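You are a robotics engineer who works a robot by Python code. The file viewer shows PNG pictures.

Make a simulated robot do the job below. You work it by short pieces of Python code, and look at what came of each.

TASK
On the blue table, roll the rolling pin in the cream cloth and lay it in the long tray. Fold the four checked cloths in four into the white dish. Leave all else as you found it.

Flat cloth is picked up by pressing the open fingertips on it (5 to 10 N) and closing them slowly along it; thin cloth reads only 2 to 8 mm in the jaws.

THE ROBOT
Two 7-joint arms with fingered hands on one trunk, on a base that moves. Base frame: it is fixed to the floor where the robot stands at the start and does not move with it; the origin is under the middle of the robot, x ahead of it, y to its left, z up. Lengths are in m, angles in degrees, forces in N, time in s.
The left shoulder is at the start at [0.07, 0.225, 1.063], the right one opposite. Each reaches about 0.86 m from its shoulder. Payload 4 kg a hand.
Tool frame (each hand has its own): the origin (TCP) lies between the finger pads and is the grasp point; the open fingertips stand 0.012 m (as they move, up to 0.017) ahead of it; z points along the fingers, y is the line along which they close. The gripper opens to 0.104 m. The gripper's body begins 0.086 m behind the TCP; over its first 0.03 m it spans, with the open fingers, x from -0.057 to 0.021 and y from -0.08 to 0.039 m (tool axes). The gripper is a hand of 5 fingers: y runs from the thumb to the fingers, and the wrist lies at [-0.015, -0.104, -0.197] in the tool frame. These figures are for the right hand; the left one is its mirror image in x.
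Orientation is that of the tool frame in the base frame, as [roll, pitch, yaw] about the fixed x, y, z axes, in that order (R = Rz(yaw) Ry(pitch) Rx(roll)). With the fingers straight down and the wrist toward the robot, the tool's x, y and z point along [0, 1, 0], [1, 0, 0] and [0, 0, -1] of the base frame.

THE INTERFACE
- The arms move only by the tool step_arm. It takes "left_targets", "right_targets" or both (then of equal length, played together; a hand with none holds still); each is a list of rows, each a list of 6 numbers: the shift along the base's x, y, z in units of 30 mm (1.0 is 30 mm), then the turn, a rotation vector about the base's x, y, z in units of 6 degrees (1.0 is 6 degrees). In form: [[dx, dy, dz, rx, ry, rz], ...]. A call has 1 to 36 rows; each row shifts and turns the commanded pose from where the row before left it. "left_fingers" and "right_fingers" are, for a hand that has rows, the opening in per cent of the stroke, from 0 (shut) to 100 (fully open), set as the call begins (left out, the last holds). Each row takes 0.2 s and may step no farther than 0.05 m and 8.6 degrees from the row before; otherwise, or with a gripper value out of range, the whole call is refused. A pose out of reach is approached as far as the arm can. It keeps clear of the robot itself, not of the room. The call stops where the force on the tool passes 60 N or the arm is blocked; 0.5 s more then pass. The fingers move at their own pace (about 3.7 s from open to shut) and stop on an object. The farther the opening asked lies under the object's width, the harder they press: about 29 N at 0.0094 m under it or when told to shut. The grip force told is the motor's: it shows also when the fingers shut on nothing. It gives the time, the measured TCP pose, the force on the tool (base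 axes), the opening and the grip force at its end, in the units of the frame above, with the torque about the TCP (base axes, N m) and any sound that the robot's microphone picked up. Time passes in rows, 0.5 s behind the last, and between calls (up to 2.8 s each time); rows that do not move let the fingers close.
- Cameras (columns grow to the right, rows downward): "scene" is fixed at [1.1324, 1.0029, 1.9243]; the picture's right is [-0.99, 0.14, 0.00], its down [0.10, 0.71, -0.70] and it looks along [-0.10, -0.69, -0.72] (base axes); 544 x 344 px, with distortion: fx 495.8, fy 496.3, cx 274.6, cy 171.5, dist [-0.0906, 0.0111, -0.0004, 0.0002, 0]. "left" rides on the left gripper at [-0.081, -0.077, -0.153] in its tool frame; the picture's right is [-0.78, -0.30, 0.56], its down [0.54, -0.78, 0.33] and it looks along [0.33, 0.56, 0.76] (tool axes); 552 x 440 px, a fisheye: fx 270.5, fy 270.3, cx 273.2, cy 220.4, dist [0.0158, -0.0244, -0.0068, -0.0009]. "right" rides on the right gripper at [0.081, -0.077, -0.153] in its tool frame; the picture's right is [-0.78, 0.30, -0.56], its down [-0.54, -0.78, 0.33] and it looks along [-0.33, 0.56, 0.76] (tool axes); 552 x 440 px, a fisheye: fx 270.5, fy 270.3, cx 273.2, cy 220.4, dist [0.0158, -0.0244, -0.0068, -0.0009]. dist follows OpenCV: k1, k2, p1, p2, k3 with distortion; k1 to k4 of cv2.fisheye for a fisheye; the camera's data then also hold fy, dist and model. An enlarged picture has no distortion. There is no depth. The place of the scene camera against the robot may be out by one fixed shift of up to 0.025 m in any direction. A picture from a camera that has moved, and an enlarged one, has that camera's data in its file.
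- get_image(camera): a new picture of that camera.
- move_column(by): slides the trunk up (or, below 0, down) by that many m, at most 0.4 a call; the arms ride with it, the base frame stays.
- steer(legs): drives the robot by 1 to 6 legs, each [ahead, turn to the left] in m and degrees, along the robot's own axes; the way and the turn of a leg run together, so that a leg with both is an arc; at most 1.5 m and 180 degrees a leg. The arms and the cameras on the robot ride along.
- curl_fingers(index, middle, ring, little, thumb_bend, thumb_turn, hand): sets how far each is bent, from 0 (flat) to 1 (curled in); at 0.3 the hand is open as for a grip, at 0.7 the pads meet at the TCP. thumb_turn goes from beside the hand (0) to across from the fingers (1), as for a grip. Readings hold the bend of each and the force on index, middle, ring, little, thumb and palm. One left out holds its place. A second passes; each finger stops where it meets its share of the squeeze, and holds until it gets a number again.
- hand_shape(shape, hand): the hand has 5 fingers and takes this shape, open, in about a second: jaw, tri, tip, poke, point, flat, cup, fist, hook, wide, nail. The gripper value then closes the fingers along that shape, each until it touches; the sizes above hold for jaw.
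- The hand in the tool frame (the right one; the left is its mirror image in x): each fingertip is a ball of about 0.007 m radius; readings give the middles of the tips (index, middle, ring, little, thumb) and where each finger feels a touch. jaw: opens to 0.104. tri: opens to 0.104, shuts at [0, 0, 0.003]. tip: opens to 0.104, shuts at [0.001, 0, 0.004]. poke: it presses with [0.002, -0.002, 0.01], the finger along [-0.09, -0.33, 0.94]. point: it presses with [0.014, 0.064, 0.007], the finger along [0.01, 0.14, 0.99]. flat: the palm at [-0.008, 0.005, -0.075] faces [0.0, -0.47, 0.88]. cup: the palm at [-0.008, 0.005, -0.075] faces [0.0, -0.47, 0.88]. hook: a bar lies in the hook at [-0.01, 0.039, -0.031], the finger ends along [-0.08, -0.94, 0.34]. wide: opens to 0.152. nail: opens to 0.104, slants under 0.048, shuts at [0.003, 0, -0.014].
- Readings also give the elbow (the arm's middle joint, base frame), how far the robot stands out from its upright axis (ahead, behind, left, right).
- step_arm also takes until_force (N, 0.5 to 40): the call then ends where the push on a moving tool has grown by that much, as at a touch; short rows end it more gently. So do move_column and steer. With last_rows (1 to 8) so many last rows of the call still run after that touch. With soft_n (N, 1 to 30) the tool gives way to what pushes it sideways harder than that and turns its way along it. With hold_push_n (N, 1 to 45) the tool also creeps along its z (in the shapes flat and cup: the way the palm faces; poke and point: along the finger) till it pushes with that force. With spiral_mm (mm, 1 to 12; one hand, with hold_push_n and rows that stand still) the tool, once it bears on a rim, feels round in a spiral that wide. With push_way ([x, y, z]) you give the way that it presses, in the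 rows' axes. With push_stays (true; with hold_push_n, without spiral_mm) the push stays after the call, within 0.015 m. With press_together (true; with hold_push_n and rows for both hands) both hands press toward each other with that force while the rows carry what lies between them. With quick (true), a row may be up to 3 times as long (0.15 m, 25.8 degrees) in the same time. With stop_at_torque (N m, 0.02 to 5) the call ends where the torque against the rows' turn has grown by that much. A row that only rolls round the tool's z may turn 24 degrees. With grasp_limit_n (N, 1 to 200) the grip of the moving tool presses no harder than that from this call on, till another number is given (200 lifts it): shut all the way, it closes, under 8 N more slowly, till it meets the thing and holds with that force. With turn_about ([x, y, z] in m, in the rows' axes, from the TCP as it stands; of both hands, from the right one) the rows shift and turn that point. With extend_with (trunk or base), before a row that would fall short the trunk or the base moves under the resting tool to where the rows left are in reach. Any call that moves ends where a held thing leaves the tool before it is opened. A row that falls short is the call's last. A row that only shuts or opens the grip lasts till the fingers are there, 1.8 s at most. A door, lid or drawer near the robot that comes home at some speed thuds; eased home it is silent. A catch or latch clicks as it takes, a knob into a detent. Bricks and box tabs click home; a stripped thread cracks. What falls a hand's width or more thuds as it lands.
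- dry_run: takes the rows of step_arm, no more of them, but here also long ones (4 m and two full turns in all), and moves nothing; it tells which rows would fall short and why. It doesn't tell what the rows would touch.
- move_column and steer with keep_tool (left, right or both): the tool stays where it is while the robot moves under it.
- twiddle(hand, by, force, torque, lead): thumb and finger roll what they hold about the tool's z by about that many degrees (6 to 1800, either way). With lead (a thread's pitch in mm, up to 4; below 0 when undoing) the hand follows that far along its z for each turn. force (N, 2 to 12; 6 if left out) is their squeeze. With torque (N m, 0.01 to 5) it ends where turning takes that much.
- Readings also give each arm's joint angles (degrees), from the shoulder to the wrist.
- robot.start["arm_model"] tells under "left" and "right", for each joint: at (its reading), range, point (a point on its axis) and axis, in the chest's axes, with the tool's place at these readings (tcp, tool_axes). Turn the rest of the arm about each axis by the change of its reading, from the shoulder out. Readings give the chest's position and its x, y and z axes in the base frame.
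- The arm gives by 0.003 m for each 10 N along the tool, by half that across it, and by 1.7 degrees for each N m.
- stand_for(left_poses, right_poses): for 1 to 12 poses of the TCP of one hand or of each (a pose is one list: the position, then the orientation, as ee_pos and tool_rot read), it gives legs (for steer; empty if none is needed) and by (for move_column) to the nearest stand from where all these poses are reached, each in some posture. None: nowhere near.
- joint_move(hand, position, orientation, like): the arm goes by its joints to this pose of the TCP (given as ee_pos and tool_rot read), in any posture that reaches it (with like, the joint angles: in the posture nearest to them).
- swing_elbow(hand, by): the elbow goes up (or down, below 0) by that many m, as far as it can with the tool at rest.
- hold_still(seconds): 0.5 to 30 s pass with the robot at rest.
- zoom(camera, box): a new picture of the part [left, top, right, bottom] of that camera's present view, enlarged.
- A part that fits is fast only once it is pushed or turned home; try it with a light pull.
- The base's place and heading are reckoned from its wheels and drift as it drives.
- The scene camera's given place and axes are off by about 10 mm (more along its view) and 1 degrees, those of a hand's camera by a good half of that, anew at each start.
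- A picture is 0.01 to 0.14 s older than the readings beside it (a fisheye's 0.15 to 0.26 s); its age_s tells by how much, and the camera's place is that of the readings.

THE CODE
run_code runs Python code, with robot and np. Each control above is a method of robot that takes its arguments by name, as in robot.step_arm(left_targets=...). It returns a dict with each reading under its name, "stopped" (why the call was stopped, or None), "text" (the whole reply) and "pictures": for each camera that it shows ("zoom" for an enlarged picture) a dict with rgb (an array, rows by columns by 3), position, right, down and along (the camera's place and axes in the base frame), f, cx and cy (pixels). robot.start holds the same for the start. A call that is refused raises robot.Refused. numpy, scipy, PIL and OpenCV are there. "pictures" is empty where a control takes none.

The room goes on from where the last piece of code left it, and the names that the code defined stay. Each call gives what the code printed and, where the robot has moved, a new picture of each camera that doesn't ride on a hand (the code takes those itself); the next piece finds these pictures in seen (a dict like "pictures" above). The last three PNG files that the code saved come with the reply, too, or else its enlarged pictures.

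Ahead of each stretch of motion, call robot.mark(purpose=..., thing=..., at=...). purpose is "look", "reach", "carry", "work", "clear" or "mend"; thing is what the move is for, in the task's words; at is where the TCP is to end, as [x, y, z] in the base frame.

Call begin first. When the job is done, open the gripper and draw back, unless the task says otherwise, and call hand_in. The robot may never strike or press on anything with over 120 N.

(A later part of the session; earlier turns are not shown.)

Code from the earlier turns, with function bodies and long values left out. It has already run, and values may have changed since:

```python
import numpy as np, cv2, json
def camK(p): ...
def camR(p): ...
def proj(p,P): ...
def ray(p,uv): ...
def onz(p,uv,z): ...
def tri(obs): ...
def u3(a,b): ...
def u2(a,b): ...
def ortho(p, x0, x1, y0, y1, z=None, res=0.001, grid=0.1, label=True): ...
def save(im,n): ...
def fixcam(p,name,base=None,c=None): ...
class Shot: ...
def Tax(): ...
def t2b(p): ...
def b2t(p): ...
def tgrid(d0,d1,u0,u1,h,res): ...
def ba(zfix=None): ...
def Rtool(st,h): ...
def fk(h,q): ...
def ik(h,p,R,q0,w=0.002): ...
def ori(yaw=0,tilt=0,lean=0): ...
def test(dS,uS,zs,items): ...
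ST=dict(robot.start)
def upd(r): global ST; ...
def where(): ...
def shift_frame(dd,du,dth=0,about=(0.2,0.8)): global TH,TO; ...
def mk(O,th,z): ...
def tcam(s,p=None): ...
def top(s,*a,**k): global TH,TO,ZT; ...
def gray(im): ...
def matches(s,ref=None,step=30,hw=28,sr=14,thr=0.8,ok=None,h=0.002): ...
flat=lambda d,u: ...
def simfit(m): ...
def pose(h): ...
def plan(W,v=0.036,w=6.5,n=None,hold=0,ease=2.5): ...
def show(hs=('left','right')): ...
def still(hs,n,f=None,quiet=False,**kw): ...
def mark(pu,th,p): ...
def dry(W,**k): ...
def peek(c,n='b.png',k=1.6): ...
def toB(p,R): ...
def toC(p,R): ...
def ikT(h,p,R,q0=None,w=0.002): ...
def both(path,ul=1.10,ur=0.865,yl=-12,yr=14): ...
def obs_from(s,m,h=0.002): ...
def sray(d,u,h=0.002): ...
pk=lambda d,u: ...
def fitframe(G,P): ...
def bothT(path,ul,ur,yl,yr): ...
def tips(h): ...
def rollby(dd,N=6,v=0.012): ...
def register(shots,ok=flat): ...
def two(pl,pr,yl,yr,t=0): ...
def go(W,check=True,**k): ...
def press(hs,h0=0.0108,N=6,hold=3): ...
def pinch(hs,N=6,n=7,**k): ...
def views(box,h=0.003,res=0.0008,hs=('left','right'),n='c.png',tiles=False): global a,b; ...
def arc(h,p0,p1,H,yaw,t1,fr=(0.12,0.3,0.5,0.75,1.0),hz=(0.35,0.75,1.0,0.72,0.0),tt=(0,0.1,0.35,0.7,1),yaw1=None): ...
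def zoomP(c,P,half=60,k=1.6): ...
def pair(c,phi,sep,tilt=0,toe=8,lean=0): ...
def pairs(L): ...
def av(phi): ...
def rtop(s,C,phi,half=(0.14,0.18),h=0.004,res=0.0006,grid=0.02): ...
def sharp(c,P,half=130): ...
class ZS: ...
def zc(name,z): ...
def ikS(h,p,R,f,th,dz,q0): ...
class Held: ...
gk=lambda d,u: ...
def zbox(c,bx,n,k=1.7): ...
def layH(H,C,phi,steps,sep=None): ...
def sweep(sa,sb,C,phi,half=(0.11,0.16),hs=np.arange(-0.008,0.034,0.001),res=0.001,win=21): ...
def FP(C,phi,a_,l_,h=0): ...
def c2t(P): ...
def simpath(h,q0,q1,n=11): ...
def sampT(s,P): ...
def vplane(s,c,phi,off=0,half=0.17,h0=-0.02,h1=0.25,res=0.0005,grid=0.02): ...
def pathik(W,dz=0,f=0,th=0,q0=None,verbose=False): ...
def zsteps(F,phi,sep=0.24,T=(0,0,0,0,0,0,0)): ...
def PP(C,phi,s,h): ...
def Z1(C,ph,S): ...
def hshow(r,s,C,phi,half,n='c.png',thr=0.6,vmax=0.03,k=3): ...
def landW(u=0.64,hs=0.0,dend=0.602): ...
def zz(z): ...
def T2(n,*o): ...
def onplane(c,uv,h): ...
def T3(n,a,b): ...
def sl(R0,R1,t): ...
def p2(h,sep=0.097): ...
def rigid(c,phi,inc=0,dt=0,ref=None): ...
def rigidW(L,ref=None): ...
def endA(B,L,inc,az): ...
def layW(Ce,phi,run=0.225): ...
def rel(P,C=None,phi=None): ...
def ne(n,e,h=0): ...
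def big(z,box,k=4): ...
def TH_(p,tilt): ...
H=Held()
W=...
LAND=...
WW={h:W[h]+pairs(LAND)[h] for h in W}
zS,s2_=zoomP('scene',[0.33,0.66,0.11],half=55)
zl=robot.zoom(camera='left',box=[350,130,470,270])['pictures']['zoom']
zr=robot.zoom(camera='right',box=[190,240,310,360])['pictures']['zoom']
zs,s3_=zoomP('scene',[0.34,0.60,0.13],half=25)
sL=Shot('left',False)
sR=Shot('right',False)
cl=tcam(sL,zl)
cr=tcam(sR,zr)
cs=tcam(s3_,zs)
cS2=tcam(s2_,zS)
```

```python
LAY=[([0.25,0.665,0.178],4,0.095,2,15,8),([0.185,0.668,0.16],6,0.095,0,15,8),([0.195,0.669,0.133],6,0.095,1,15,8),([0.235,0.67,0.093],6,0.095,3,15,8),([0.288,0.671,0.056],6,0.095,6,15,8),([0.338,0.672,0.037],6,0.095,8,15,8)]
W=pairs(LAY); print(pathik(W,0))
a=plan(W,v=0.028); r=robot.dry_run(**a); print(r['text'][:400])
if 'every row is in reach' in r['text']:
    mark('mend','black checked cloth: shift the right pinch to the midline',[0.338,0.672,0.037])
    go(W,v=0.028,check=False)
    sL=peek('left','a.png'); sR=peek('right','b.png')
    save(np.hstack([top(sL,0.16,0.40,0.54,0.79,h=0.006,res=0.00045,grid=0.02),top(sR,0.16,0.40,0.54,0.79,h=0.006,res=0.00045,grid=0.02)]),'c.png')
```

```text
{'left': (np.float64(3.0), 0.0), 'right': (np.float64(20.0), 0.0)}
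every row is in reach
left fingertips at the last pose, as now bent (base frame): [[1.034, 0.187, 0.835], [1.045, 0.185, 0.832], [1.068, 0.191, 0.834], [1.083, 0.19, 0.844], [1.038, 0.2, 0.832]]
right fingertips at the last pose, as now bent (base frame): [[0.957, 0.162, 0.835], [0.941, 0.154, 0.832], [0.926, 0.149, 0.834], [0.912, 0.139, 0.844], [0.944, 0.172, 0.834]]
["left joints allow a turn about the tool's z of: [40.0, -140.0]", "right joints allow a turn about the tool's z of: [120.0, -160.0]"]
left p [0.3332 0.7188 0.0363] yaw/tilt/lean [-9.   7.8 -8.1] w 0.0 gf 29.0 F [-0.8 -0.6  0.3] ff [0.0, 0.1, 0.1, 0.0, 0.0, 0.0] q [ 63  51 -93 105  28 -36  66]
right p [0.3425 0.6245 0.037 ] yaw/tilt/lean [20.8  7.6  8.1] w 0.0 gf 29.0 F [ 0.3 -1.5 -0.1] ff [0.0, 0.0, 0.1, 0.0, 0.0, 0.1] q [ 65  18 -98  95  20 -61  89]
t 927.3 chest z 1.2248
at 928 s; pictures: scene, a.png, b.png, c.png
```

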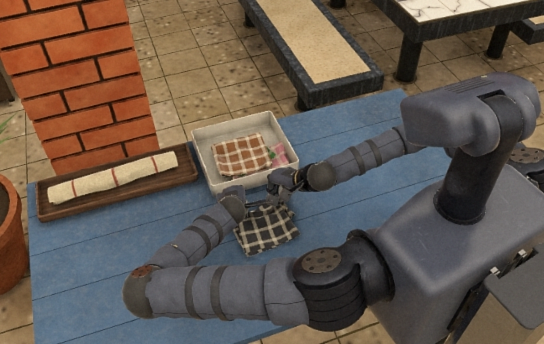

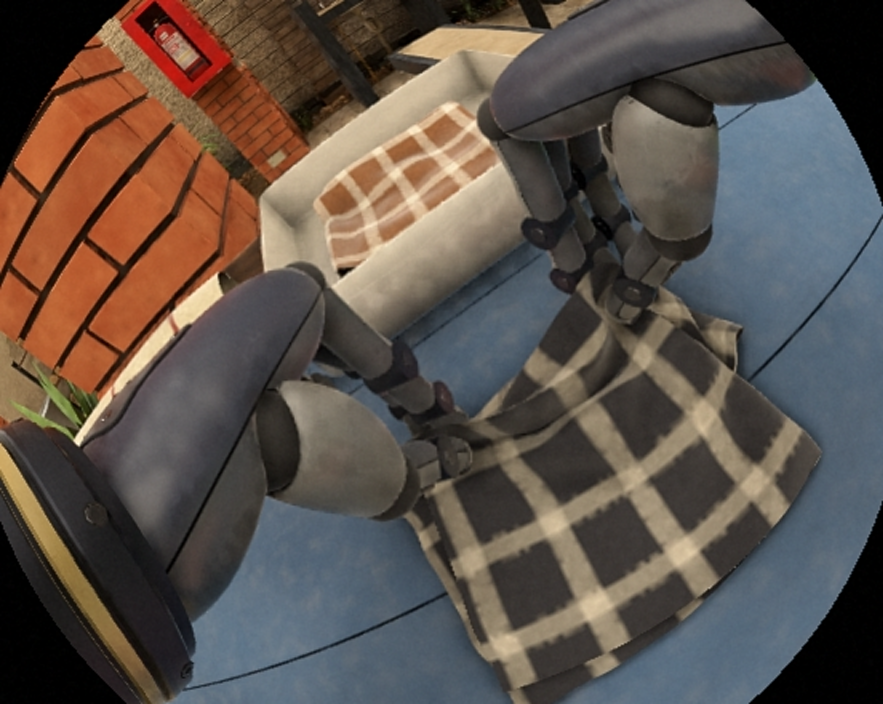

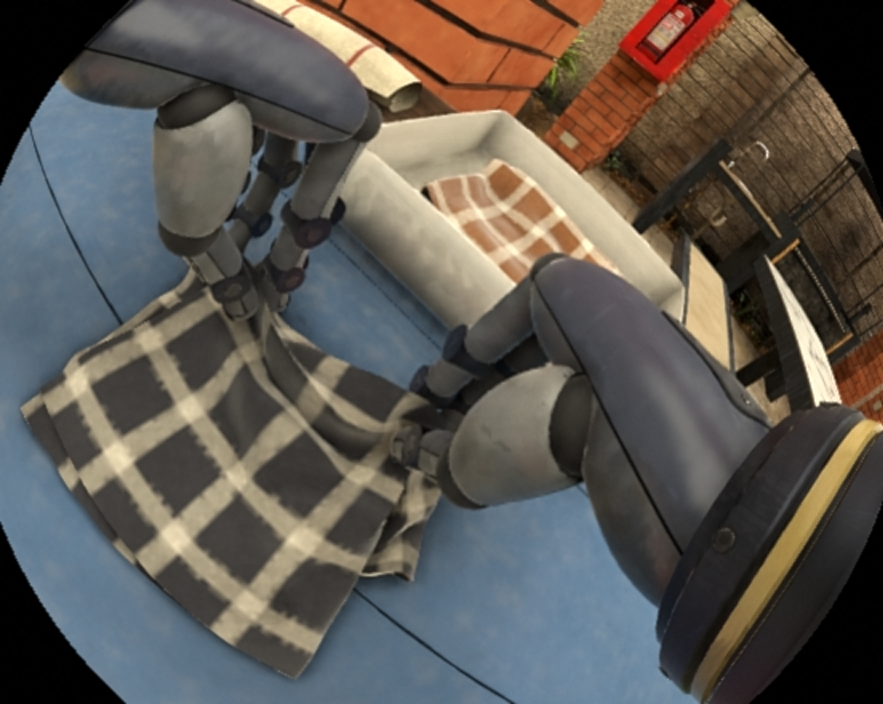

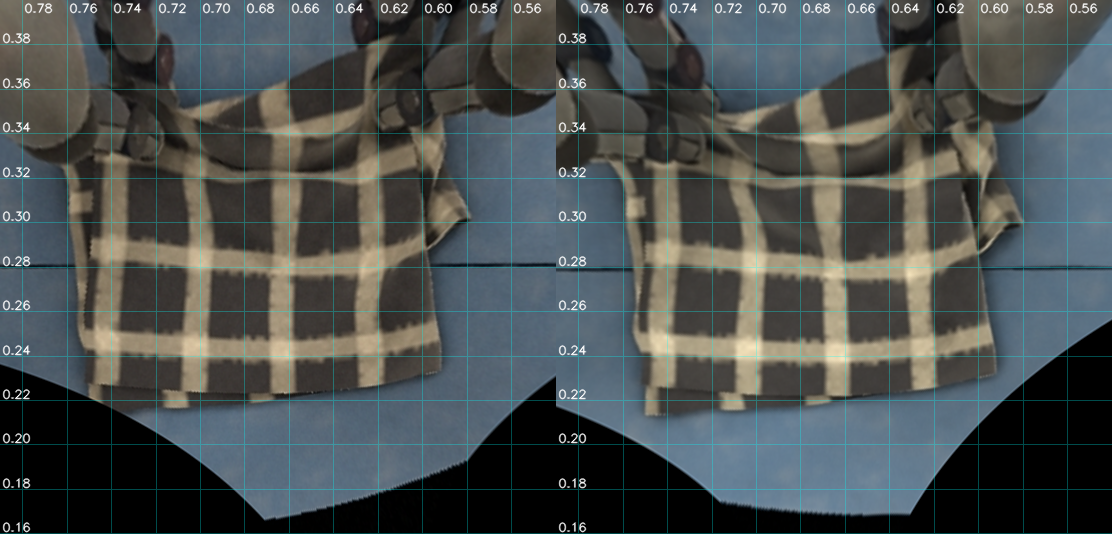

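```python
pr,Rr=pose('right')
mark('mend','black checked cloth: shift the right pinch to the midline',pr+[0,0,0.035])
still(['right'],6,f={'right':46},quiet=True)
sL=peek('left','a.png')
go({'right':[(pr+[-0.006,-0.004,0.038],ori(21,4,8))]},n=4,ease=1.5)
zl=robot.zoom(camera='left',box=[290,130,510,310])['pictures']['zoom']; save(zl['rgb'],'b.png')
sL=Shot('left'); sR=Shot('right')
save(np.hstack([top(sL,0.20,0.42,0.55,0.77,h=0.015,res=0.0004,grid=0.02),top(sR,0.20,0.42,0.55,0.77,h=0.015,res=0.0004,grid=0.02)]),'c.png')
```

```text
["right joints allow a turn about the tool's z of: [120.0, -160.0]"]
["right joints allow a turn about the tool's z of: [130.0, -50.0]"]
right p [0.3373 0.6212 0.0752] yaw/tilt/lean [21.2  4.5  8. ] w 0.0483 gf 0.0 F [ 0.9 -0.7 -1.6] ff [0.0, 0.1, 0.0, 0.0, 0.0, 0.1] q [ 70  19 -96  99  29 -64  86]
t 931.1 chest z 1.2237
at 931 s; pictures: scene, a.png, b.png, c.png
```

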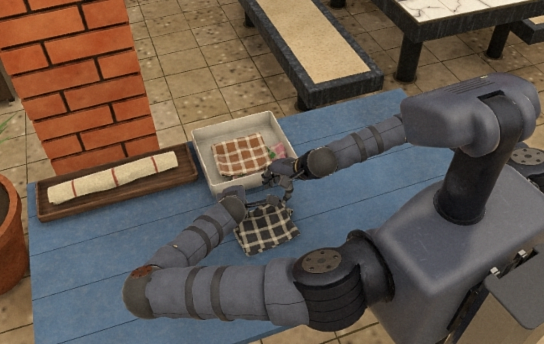

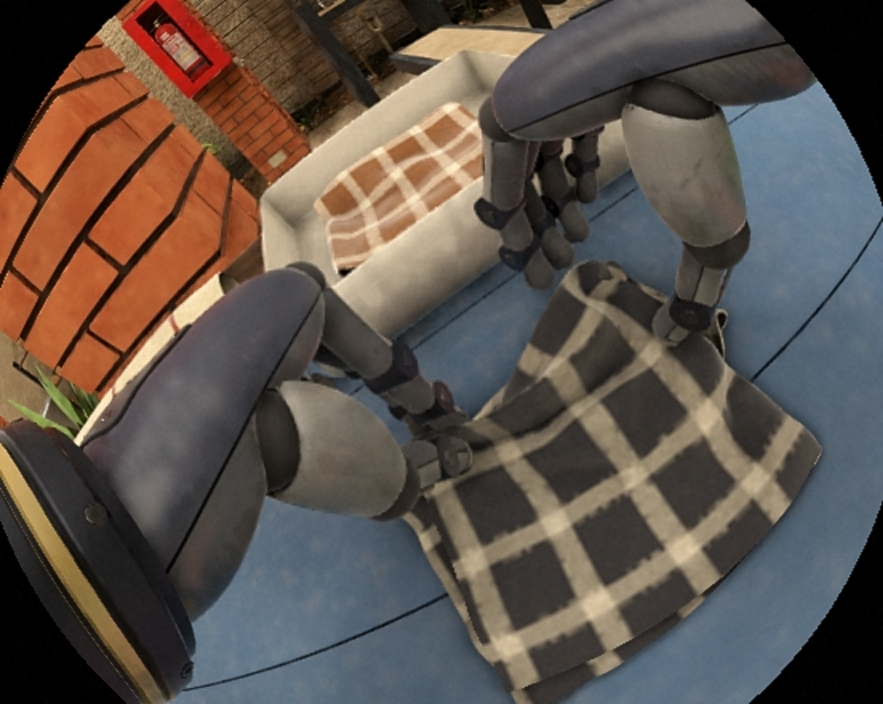

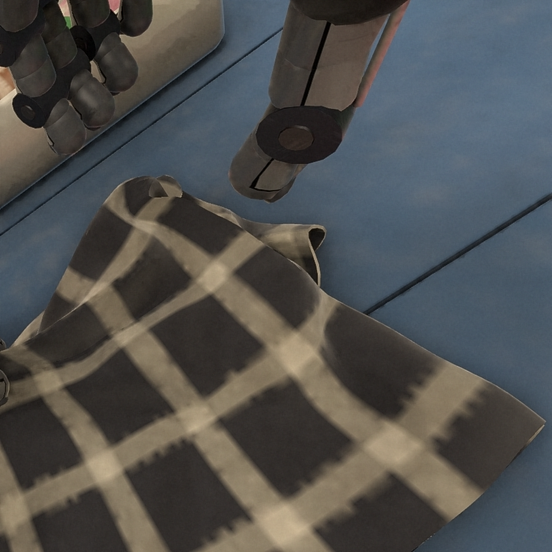

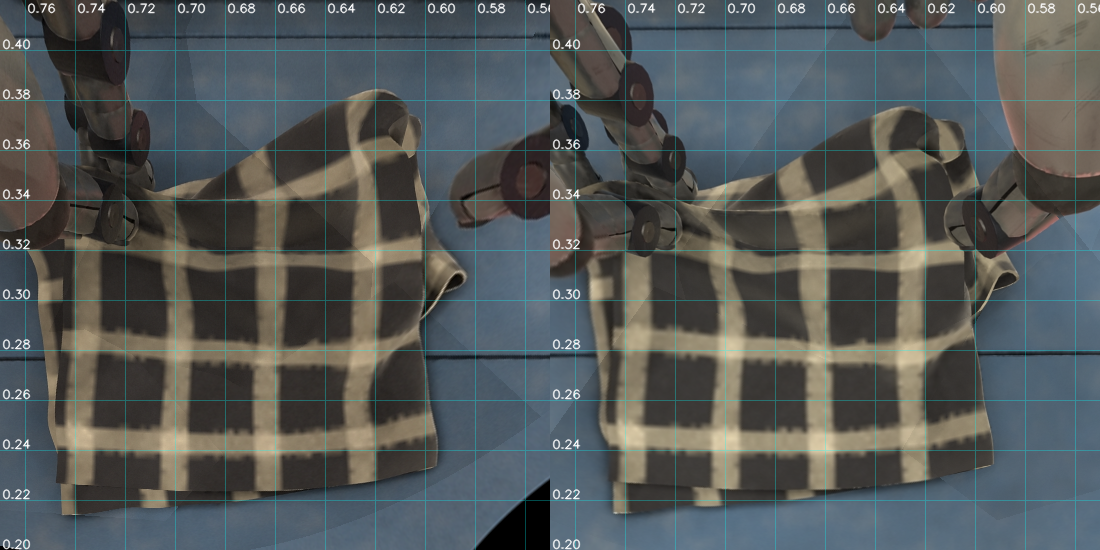

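```python
cl=tcam(sL); cr=tcam(sR)
def tri2(pa,pb,h=0.015):
    A=np.zeros((3,3)); b=np.zeros(3); rays=[]
    for c_,p in ((cl,pa),(cr,pb)):
        o=np.array(c_['position']); v=np.array([p[0],p[1],h])-o; v/=np.linalg.norm(v); M=np.eye(3)-np.outer(v,v); A+=M; b+=M@o; rays.append((o,v))
    X=np.linalg.solve(A,b); return X.round(4),[round(float(np.linalg.norm(np.cross(v,X-o))),4) for o,v in rays]
print(cl['position'],cr['position'])
r_=sweep(sL,sR,np.array([0.32,0.65]),0,half=(0.08,0.08),hs=np.arange(-0.004,0.045,0.001),win=13)
hm,sc=r_
for i in range(10,150,10): print('%.2f'%(0.40-i*0.001),' '.join(('%3d'%round(hm[i,j]*1000) if sc[i,j]>0.7 else '  .') for j in range(20,150,10)))
print('u   ',' '.join('%3d'%round((0.73-j*0.001)*100) for j in range(20,150,10)))
zr,s_=zoomP('right',[0.34,0.63,0.02],half=75); save(zr['rgb'],'a.png')
zs,s3_=zoomP('scene',[0.33,0.63,0.02],half=28); save(zs['rgb'],'b.png')
```

```text
[0.2323 0.6776 0.1845] [0.2366 0.6389 0.2296]
0.39  13   .  11  11  -4   1  13  19  19   .   .   .   .
0.38  23   0   .  21   4  11  24  29   .   .   .   .   .
0.37  32  39   .  31  19  23   1   .   .   .   .   .  11
0.36   .   5   7  41  41  29  16  44  43  43   .  26   .
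0.35   9   8   9   .   .  35  29  12  44   .  15  44   .
0.34  44  16   1  32  36  38  36  -4  34  29   .   .   .
0.33  44   .  16  35  38  37  36  14  25  24   .   .   .
0.32  19  23  23  23  41  39  20  19  23  21  12   .   .
0.31  20  22  23  22  25  26  23  20  22  23  18  17   .
0.30  13  13  14  22  27  28  27  22  23  25  18  15  16
0.29   7  10  10   5  22  25  25  23  23  24  16   .   .
0.28   7   9   9   7   9  12   9  14  22  20  18  -1   0
0.27  11  12  12   9   9   9   9  12  15  15  15  -4   .
0.26  13  13  12   8   8   8   8   6   6   8  12   7   8
u     71  70  69  68  67  66  65  64  63  62  61  60  59
at 931 s; pictures: a.png, b.png
```

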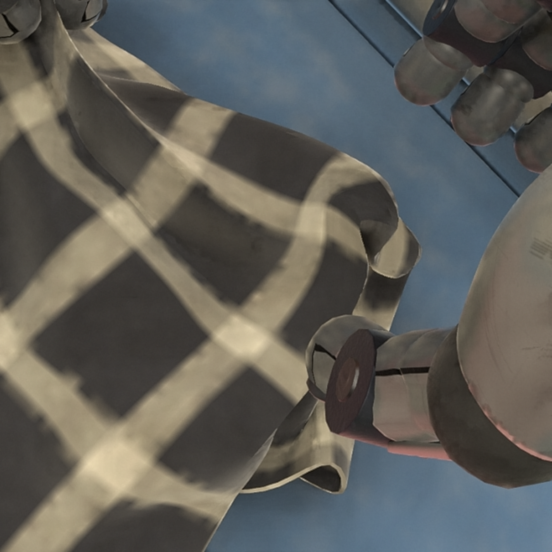

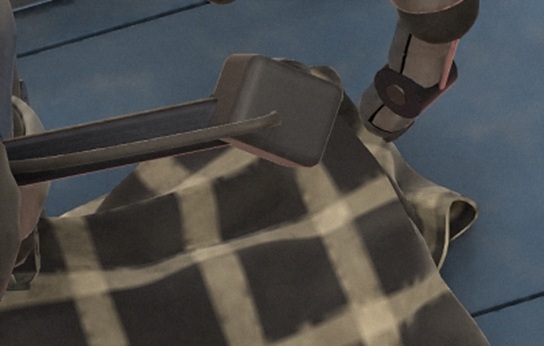

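```python
R_=ori(21,11,7)
mark('mend','black checked cloth: shift the right pinch to the midline',[0.334,0.634,0.030])
go({'right':[([0.334,0.632,0.055],R_),([0.334,0.634,0.030],R_)]},f={'right':55},v=0.014,hold=1)
print(tips('right'))
zl=robot.zoom(camera='left',box=[290,130,510,310])['pictures']['zoom']; save(zl['rgb'],'a.png')
pr,Rr=pose('right')
go({'right':[(pr+[0.005,0.002,0],ori(21,8,7))]},f={'right':22},n=6,ease=1,check=False)
zl=robot.zoom(camera='left',box=[290,130,510,310])['pictures']['zoom']; save(zl['rgb'],'b.png')
sR=peek('right','c.png')
```

```text
["right joints allow a turn about the tool's z of: [110.0, -170.0]"]
right p [0.3338 0.6338 0.0295] yaw/tilt/lean [20.8 10.6  7.1] w 0.0553 gf 0.0 F [-0.3 -0.9  0.1] ff [0.0, 0.0, 0.0, 0.0, 0.0, 0.1] q [ 64  16 -99  95  14 -63  92]
t 932.6 chest z 1.2243
[[0.3646 0.6519 0.0324]
 [0.372  0.6369 0.0313]
 [0.377  0.6214 0.0328]
 [0.383  0.6061 0.0433]
 [0.3009 0.6222 0.0198]]
["right joints allow a turn about the tool's z of: [100.0, -150.0]"]
right p [0.3384 0.6358 0.0296] yaw/tilt/lean [20.9  8.3  7.1] w 0.0127 gf 2.0 F [-1.5  0.1 -1.2] ff [0.1, 0.0, 0.1, 0.1, 0.0, 0.0] q [ 65  15 -98  93  18 -62  90]
t 934.3 chest z 1.2242
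at 935 s; pictures: scene, a.png, b.png, c.png
```

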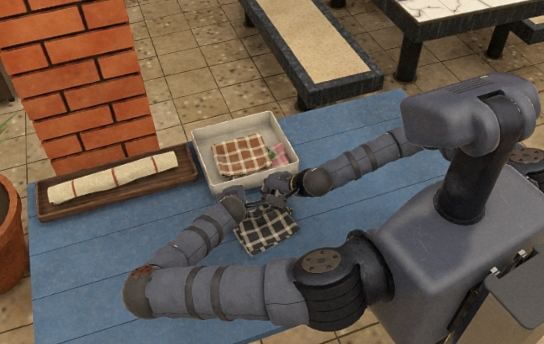

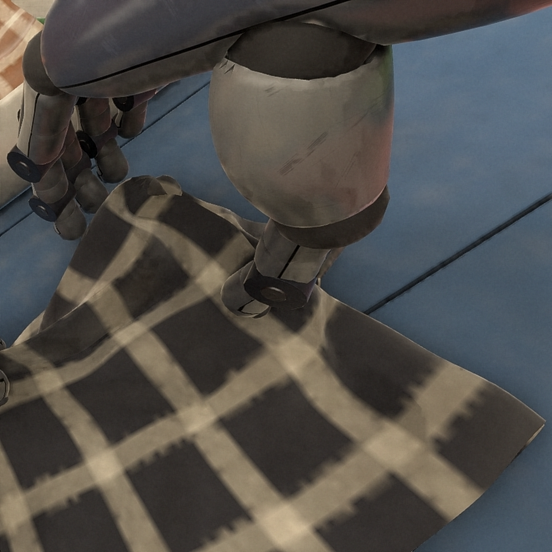

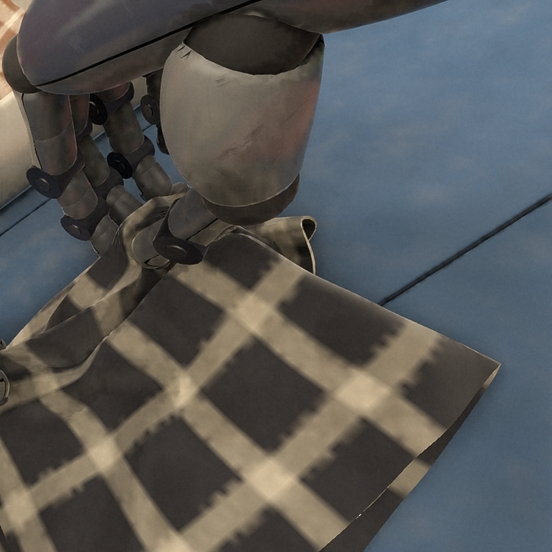

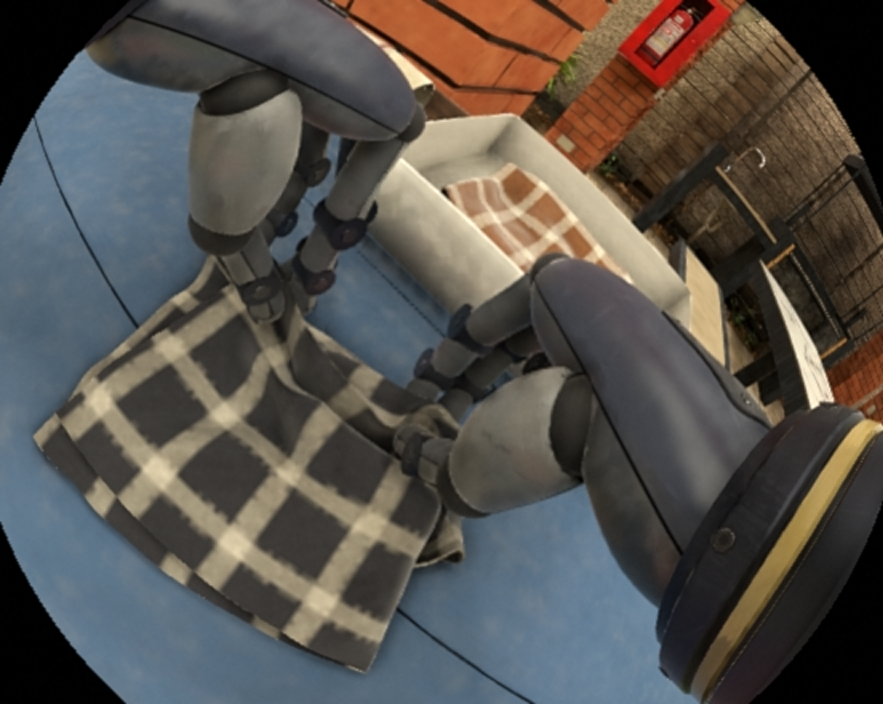

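```python
sL=Shot('left'); sR=Shot('right')
save(np.hstack([top(sL,0.20,0.42,0.55,0.77,h=0.006,res=0.0004,grid=0.02),top(sR,0.20,0.42,0.55,0.77,h=0.006,res=0.0004,grid=0.02)]),'c.png')
zs,s3_=zoomP('scene',[0.30,0.65,0.02],half=40); save(zs['rgb'],'b.png')
zr,s_=zoomP('right',[0.32,0.62,0.02],half=75); save(zr['rgb'],'a.png')
print(tips('right'))
```

```text
[[0.3464 0.6453 0.0283]
 [0.3537 0.6297 0.0263]
 [0.3565 0.6146 0.0263]
 [0.3634 0.5981 0.0375]
 [0.3313 0.6352 0.0271]]
at 935 s; pictures: c.png, b.png, a.png
```

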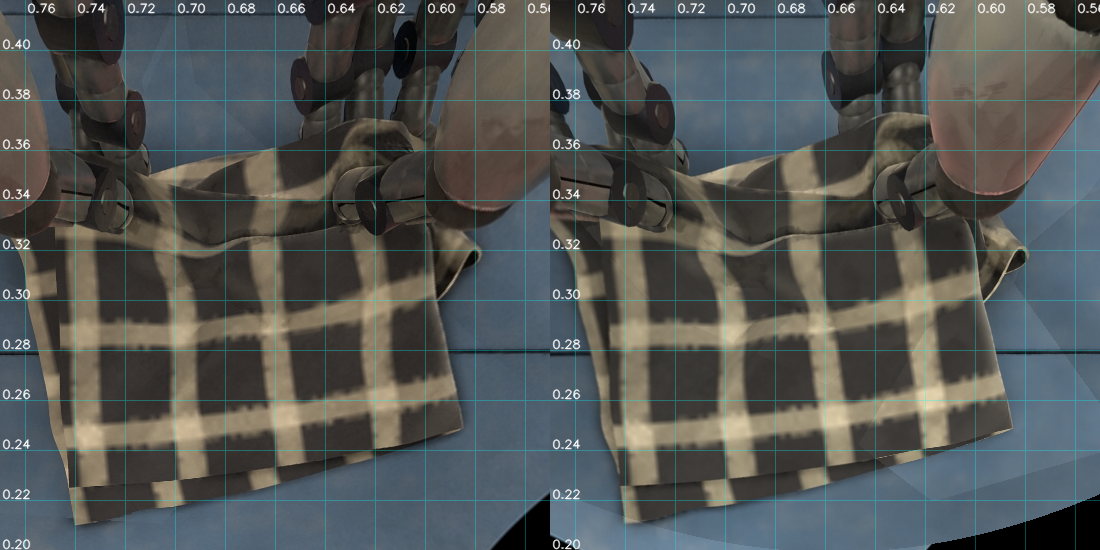

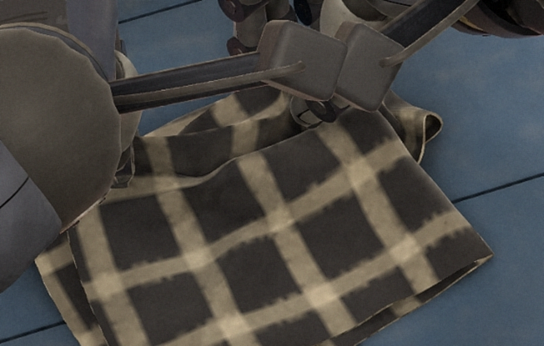

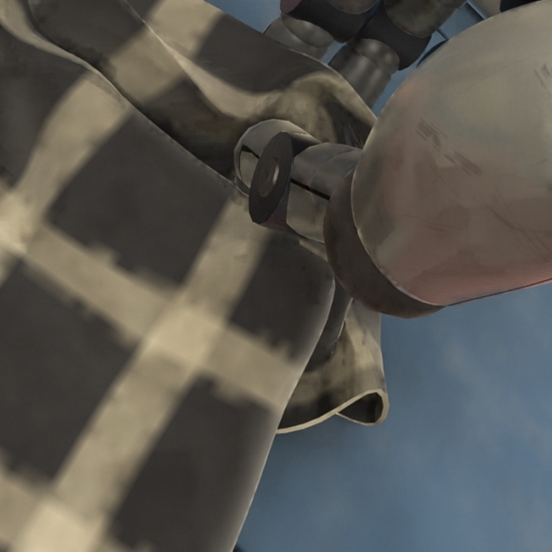

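```python
mark('carry','black checked cloth',[0.335,0.66,0.185])
still(['right'],3,f={'right':0},quiet=True)
print(np.array(ST['right_fingertips'])[[0,1,2,4]].round(4).tolist(),ST['right_grip_force'])
H=Held(); print(H.c,H.phi,H.sep)
W=pairs([([0.333,0.676,0.065],4,0.090,7,15,8),([0.325,0.672,0.125],3,0.092,5,15,8.5),([0.335,0.66,0.185],1,0.092,4,15,8.5)])
go(W,v=0.024)
for h in ['left','right']: print(h,np.array(ST[h+'_fingertips'])[[0,1,2,4]].round(4).tolist())
sL=peek('left','a.png'); sR=peek('right','b.png')
zS,s2_=zoomP('scene',[0.33,0.66,0.11],half=50); save(zS['rgb'],'c.png')
```

```text
["right joints allow a turn about the tool's z of: [100.0, -150.0]"]
[[0.0084, 0.0103, 0.0049], [-0.0125, 0.0051, 0.0028], [-0.0267, 0.0027, -0.0001], [0.0019, -0.0018, 0.0004]] 28.6
[0.3356 0.6774 0.0328] 3.799134333552672 0.08338465086573191
["left joints allow a turn about the tool's z of: [190.0, -140.0]", "right joints allow a turn about the tool's z of: [110.0, -220.0]"]
left p [0.3343 0.706  0.1854] yaw/tilt/lean [-13.6   4.2  -8.3] w 0.0 gf 28.6 F [-0.  -2.8 -0.6] ff [0.0, 0.0, 0.1, 0.1, 0.1, 0.1] q [ 85  54 -94 113  60 -48  49]
right p [0.3362 0.6138 0.185 ] yaw/tilt/lean [16.3  3.7  8. ] w 0.0 gf 28.6 F [-0.5  0.6 -1.8] ff [0.0, 0.0, 0.1, 0.1, 0.0, 0.0] q [ 79  20 -88 106  41 -78  85]
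t 938.6 chest z 1.2258
left [[-0.0065, 0.0038, 0.0044], [0.0054, 0.0047, 0.0045], [0.0279, -0.0007, 0.0003], [-0.0008, -0.0107, 0.0036]]
right [[0.0087, 0.0111, 0.0045], [-0.0094, 0.0046, 0.0043], [-0.0274, -0.0003, -0.0002], [0.0028, -0.0017, 0.0014]]
at 939 s; pictures: scene, a.png, b.png, c.png
```

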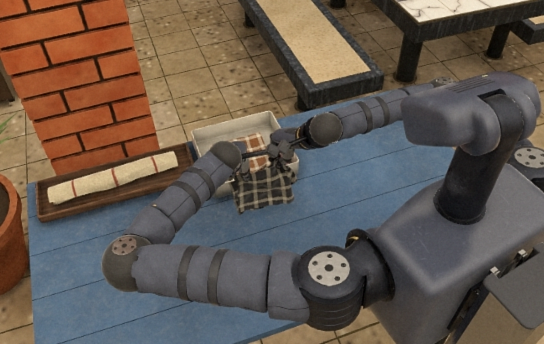

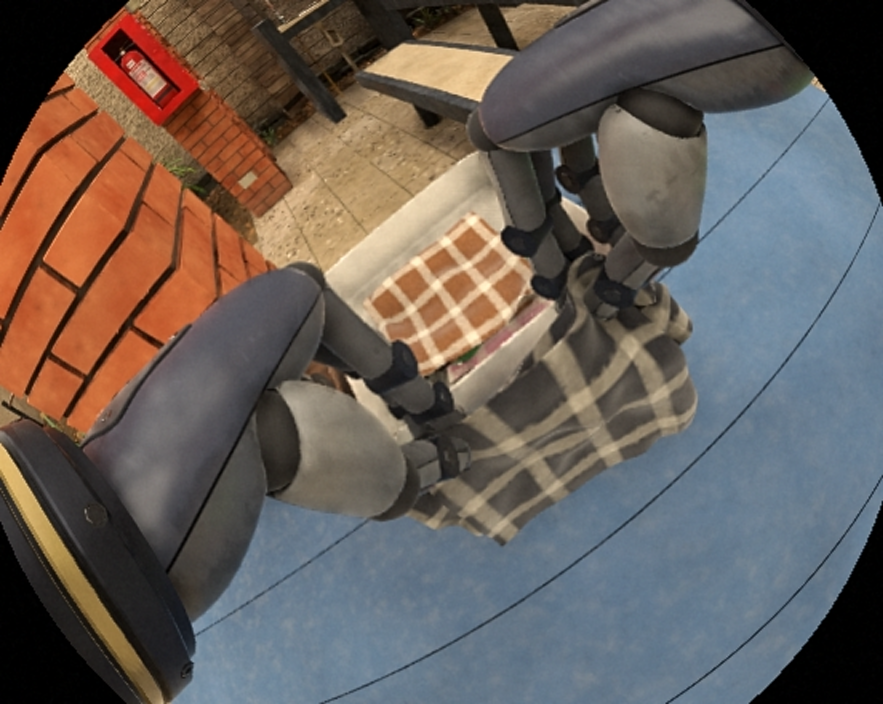

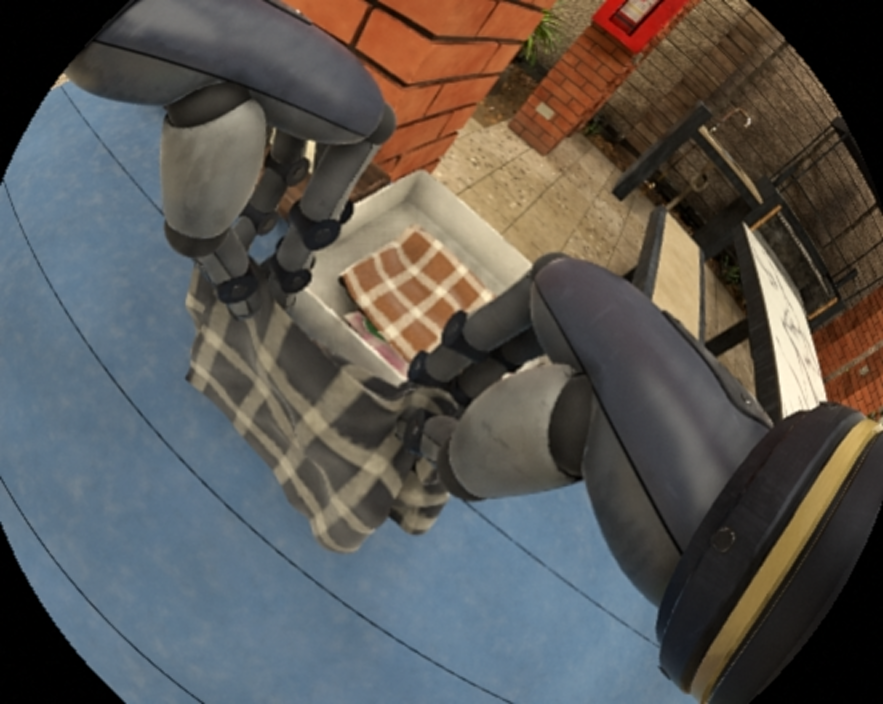

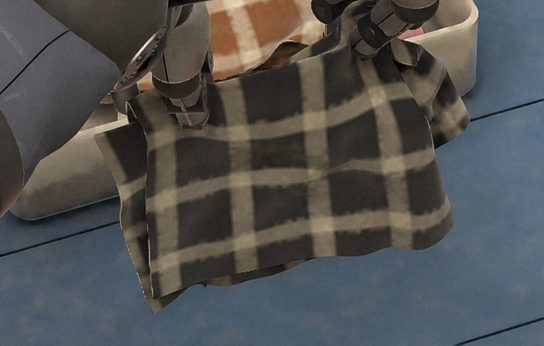

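```python
zl=robot.zoom(camera='left',box=[340,150,480,290])['pictures']['zoom']; save(zl['rgb'],'a.png')
zr=robot.zoom(camera='right',box=[180,225,320,365])['pictures']['zoom']; save(zr['rgb'],'b.png')
zs,s3_=zoomP('scene',[0.34,0.60,0.11],half=30); save(zs['rgb'],'c.png')
sL=Shot('left',False); sR=Shot('right',False)
cl=tcam(sL,zl); cr=tcam(sR,zr); cs=tcam(s3_,zs)
```

```text
at 939 s; pictures: a.png, b.png, c.png
```

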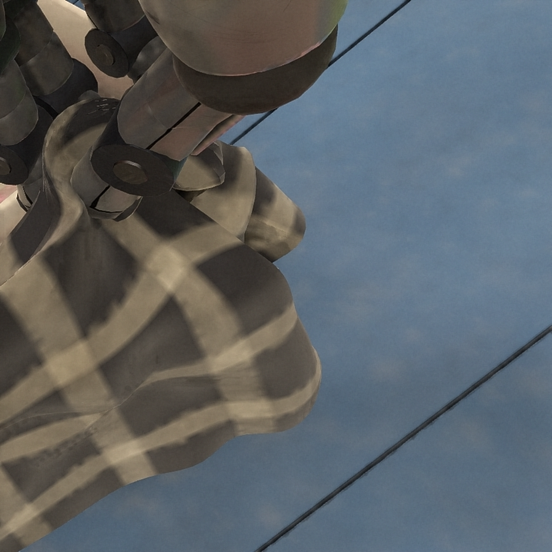

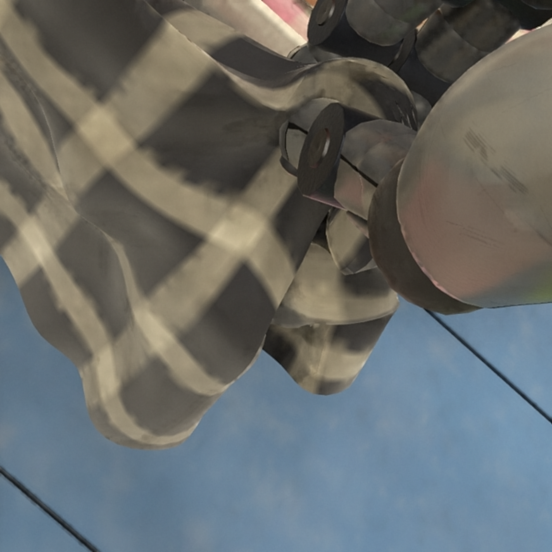

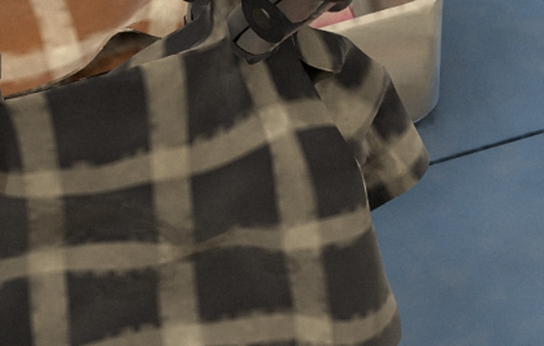

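```python
X,e=tri([(cl,(303,230)),(cr,(325,393)),(cs,(429,163))]); print(X.round(3),e,np.linalg.norm(X-pose('right')[0]))
cS2=tcam(s2_,zS)
X2,e=tri([(cl,(318,385)),(cr,(145,446)),(cS2,(450,228))]); print(X2.round(3),e,np.linalg.norm(X2-pose('right')[0]))
```

```text
[0.327 0.563 0.109] [0.003, 0.0034, 0.0063] 0.0922293063434068
[0.298 0.585 0.069] [0.0023, 0.0041, 0.0064] 0.12564579082571872
at 939 s; pictures: none, as the robot has not moved
```

```python
def layplan(cf,ph,sep=0.092):
    cf=np.array(cf,float); A=av(ph)
    L=[((np.array([0.335,0.66,0.185])+np.r_[cf[:2]-0.13*A[:2],0.17])/2,ph*0.55,sep,2,15,8.5)]
    for s,h,t in [(0.135,0.162,0),(0.128,0.135,1),(0.095,0.096,3),(0.048,0.058,6),(0,0.036,8)]:
        L.append((np.r_[cf[:2]-s*A[:2],h],ph,sep,t,15,8.5))
    return pairs(L)
for cf,ph in [((0.265,0.45),25),((0.28,0.44),30),((0.28,0.44),15),((0.29,0.43),5)]:
    W=layplan(cf,ph)
    print(cf,ph,[ (dz,pathik(W,dz)) for dz in (0,0.1,0.18)])
```

```text
(0.265, 0.45) 25 [(0, {'left': (np.float64(10.0), 0.0), 'right': (np.float64(0.0), 0.0267)}), (0.1, {'left': (np.float64(17.0), 0.0), 'right': (np.float64(3.0), 0.0)}), (0.18, {'left': (np.float64(24.0), 0.0), 'right': (np.float64(15.0), 0.0)})]
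(0.28, 0.44) 30 [(0, {'left': (np.float64(10.0), 0.0), 'right': (np.float64(0.0), 0.0004)}), (0.1, {'left': (np.float64(13.0), 0.0), 'right': (np.float64(9.0), 0.0)}), (0.18, {'left': (np.float64(19.0), 0.0), 'right': (np.float64(20.0), 0.0)})]
(0.28, 0.44) 15 [(0, {'left': (np.float64(12.0), 0.0), 'right': (np.float64(0.0), 0.0415)}), (0.1, {'left': (np.float64(19.0), 0.0), 'right': (np.float64(1.0), 0.0)}), (0.18, {'left': (np.float64(29.0), 0.0), 'right': (np.float64(13.0), 0.0)})]
(0.29, 0.43) 5 [(0, {'left': (np.float64(10.0), 0.0), 'right': (np.float64(0.0), 0.055)}), (0.1, {'left': (np.float64(18.0), 0.0), 'right': (np.float64(0.0), 0.0058)}), (0.18, {'left': (np.float64(28.0), 0.0), 'right': (np.float64(11.0), 0.0)})]
at 939 s; pictures: none, as the robot has not moved
```

```python
CF,PH=(0.275,0.425),30
mark('mend','black checked cloth: lay it down to re-centre the fold',[0.275,0.425,0.036])
r=upd(robot.move_column(by=0.17,keep_tool='both')); print(r['stopped']); show()
W=layplan(CF,PH); print(pathik(W,0))
go(W,v=0.03)
for h in ['left','right']: print(h,np.array(ST[h+'_fingertips'])[[0,1,2,4]].round(4).tolist())
C2=np.array(CF); phiL=PH
sL=peek('left','a.png'); sR=peek('right','b.png')
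save(np.hstack([rtop(sL,C2,phiL,half=(0.14,0.13),h=0.006,res=0.0005),rtop(sR,C2,phiL,half=(0.14,0.13),h=0.006,res=0.0005)]),'c.png')
```

```text
None
left p [0.3347 0.7059 0.1843] yaw/tilt/lean [-13.6   4.2  -8.3] w 0.0 gf 29.0 F [ 0.  -1.6  0.9] ff [0.0, 0.0, 0.0, 0.0, 0.1, 0.1] q [ 66  48 -98 100  37 -33  58]
right p [0.3358 0.6141 0.1837] yaw/tilt/lean [16.4  3.8  8. ] w 0.0 gf 28.8 F [0.6 1.2 0.3] ff [0.0, 0.0, 0.0, 0.0, 0.0, 0.0] q [ 64  17 -98  93  22 -63  91]
t 942.3 chest z 1.392
{'left': (np.float64(17.0), 0.0), 'right': (np.float64(18.0), 0.0)}
["left joints allow a turn about the tool's z of: [180.0, -40.0]", "right joints allow a turn about the tool's z of: [220.0, -290.0]"]
left p [0.2519 0.4648 0.0373] yaw/tilt/lean [14.8  7.8 -8.7] w 0.0 gf 29.5 F [-0.1 -1.9  1. ] ff [0.1, 0.1, 0.0, 0.0, 0.0, 0.1] q [  38    5 -100   78   -9  -72  112]
right p [0.2984 0.3855 0.0369] yaw/tilt/lean [45.   8.   8.7] w 0.0 gf 28.9 F [-0.8  1.1 -0.8] ff [0.0, 0.0, 0.0, 0.1, 0.0, 0.1] q [ 45  48 -98  86  -3  -7  76]
t 947.3 chest z 1.3949
left [[-0.0065, 0.0038, 0.0044], [0.0054, 0.0047, 0.0045], [0.0279, -0.0007, 0.0003], [-0.0008, -0.0107, 0.0036]]
right [[0.0087, 0.0111, 0.0045], [-0.0094, 0.0046, 0.0043], [-0.0274, -0.0003, -0.0002], [0.0028, -0.0017, 0.0014]]
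at 947 s; pictures: scene, a.png, b.png, c.png
```

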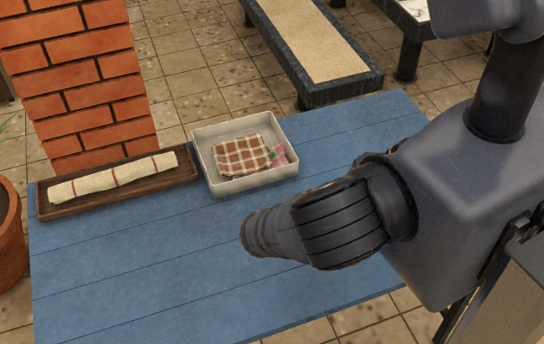

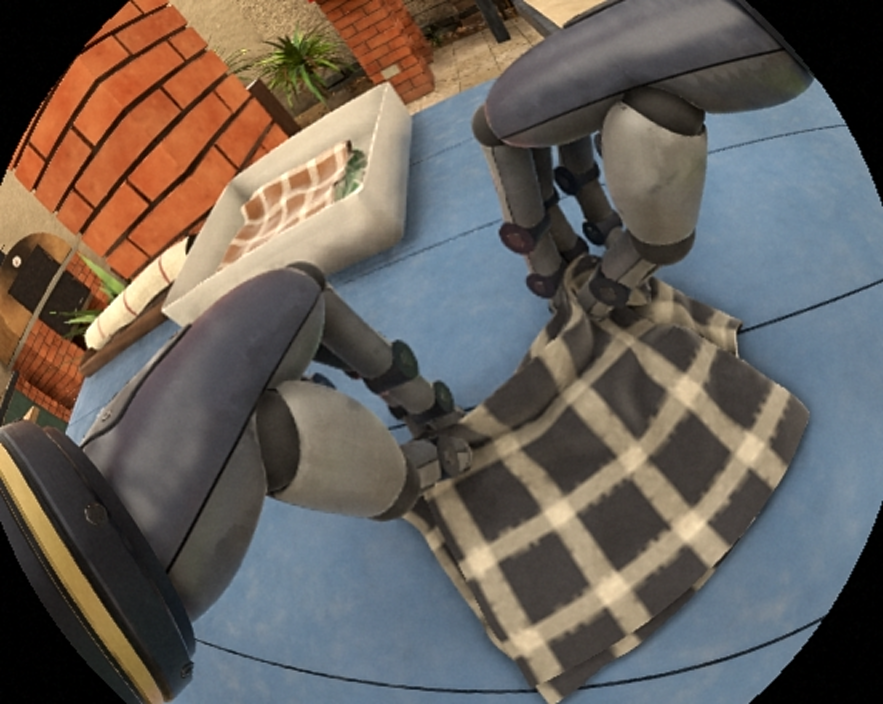

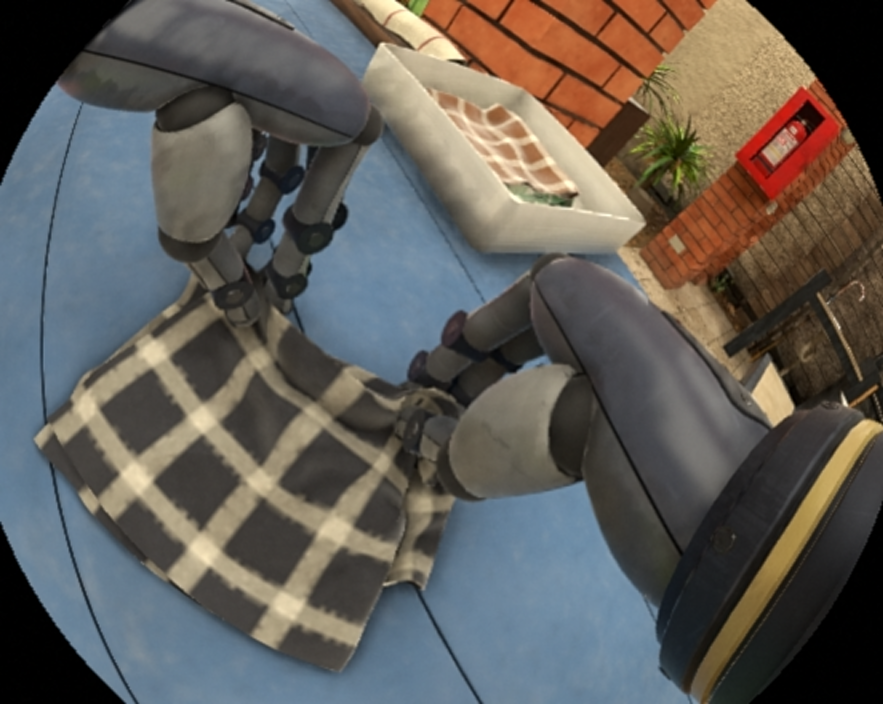

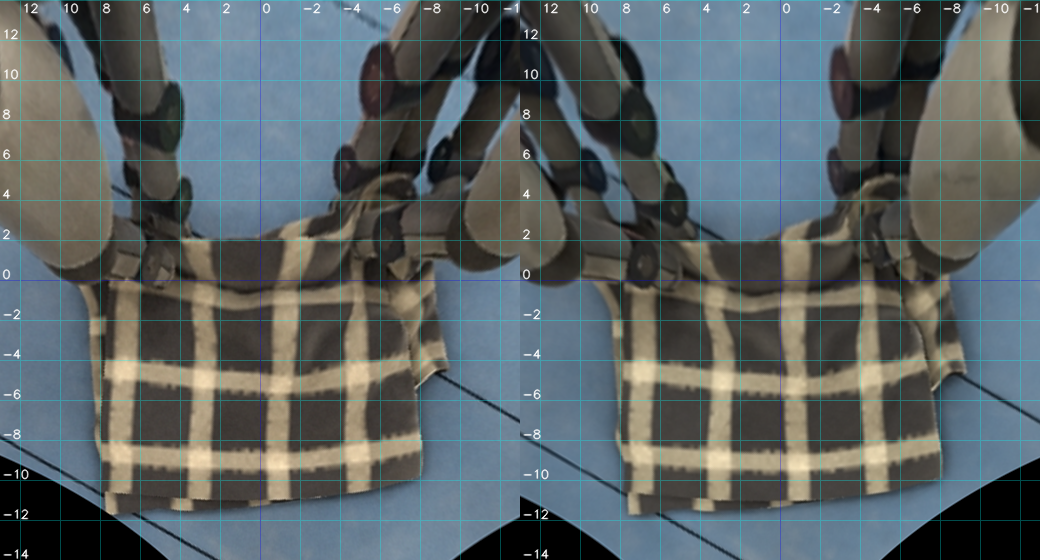

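```python
pr,Rr=pose('right')
tgt=FP(C2,phiL,-0.04,-0.098,0.05)
mark('mend','black checked cloth: corner of the lower flap',tgt)
still(['right'],5,f={'right':38},quiet=True)
go({'right':[(pr+[0,0,0.04],Rr),(FP(C2,phiL,-0.02,-0.08,0.078),ori(28,4,5)),(tgt,ori(12,2,2))]})
sL=peek('left','a.png'); sR=peek('right','b.png')
save(np.hstack([rtop(sL,C2,phiL,half=(0.13,0.13),h=0.008,res=0.0005),rtop(sR,C2,phiL,half=(0.13,0.13),h=0.008,res=0.0005)]),'c.png')
print([rel(t).tolist() for t in tips('right')])
```

```text
["right joints allow a turn about the tool's z of: [220.0, -290.0]"]
["right joints allow a turn about the tool's z of: [150.0, -320.0]"]
right p [0.2889 0.32   0.0502] yaw/tilt/lean [12.2  2.   2.2] w 0.0405 gf 0.0 F [ 0.1  0.1 -0.8] ff [0.0, 0.1, 0.0, 0.0, 0.0, 0.0] q [ 40  54 -94 101  -4 -44  94]
t 951.4 chest z 1.3938
[[-0.012, -0.1, 0.048], [-0.017, -0.116, 0.046], [-0.022, -0.133, 0.049], [-0.025, -0.148, 0.061], [-0.068, -0.089, 0.046]]
at 951 s; pictures: scene, a.png, b.png, c.png
```

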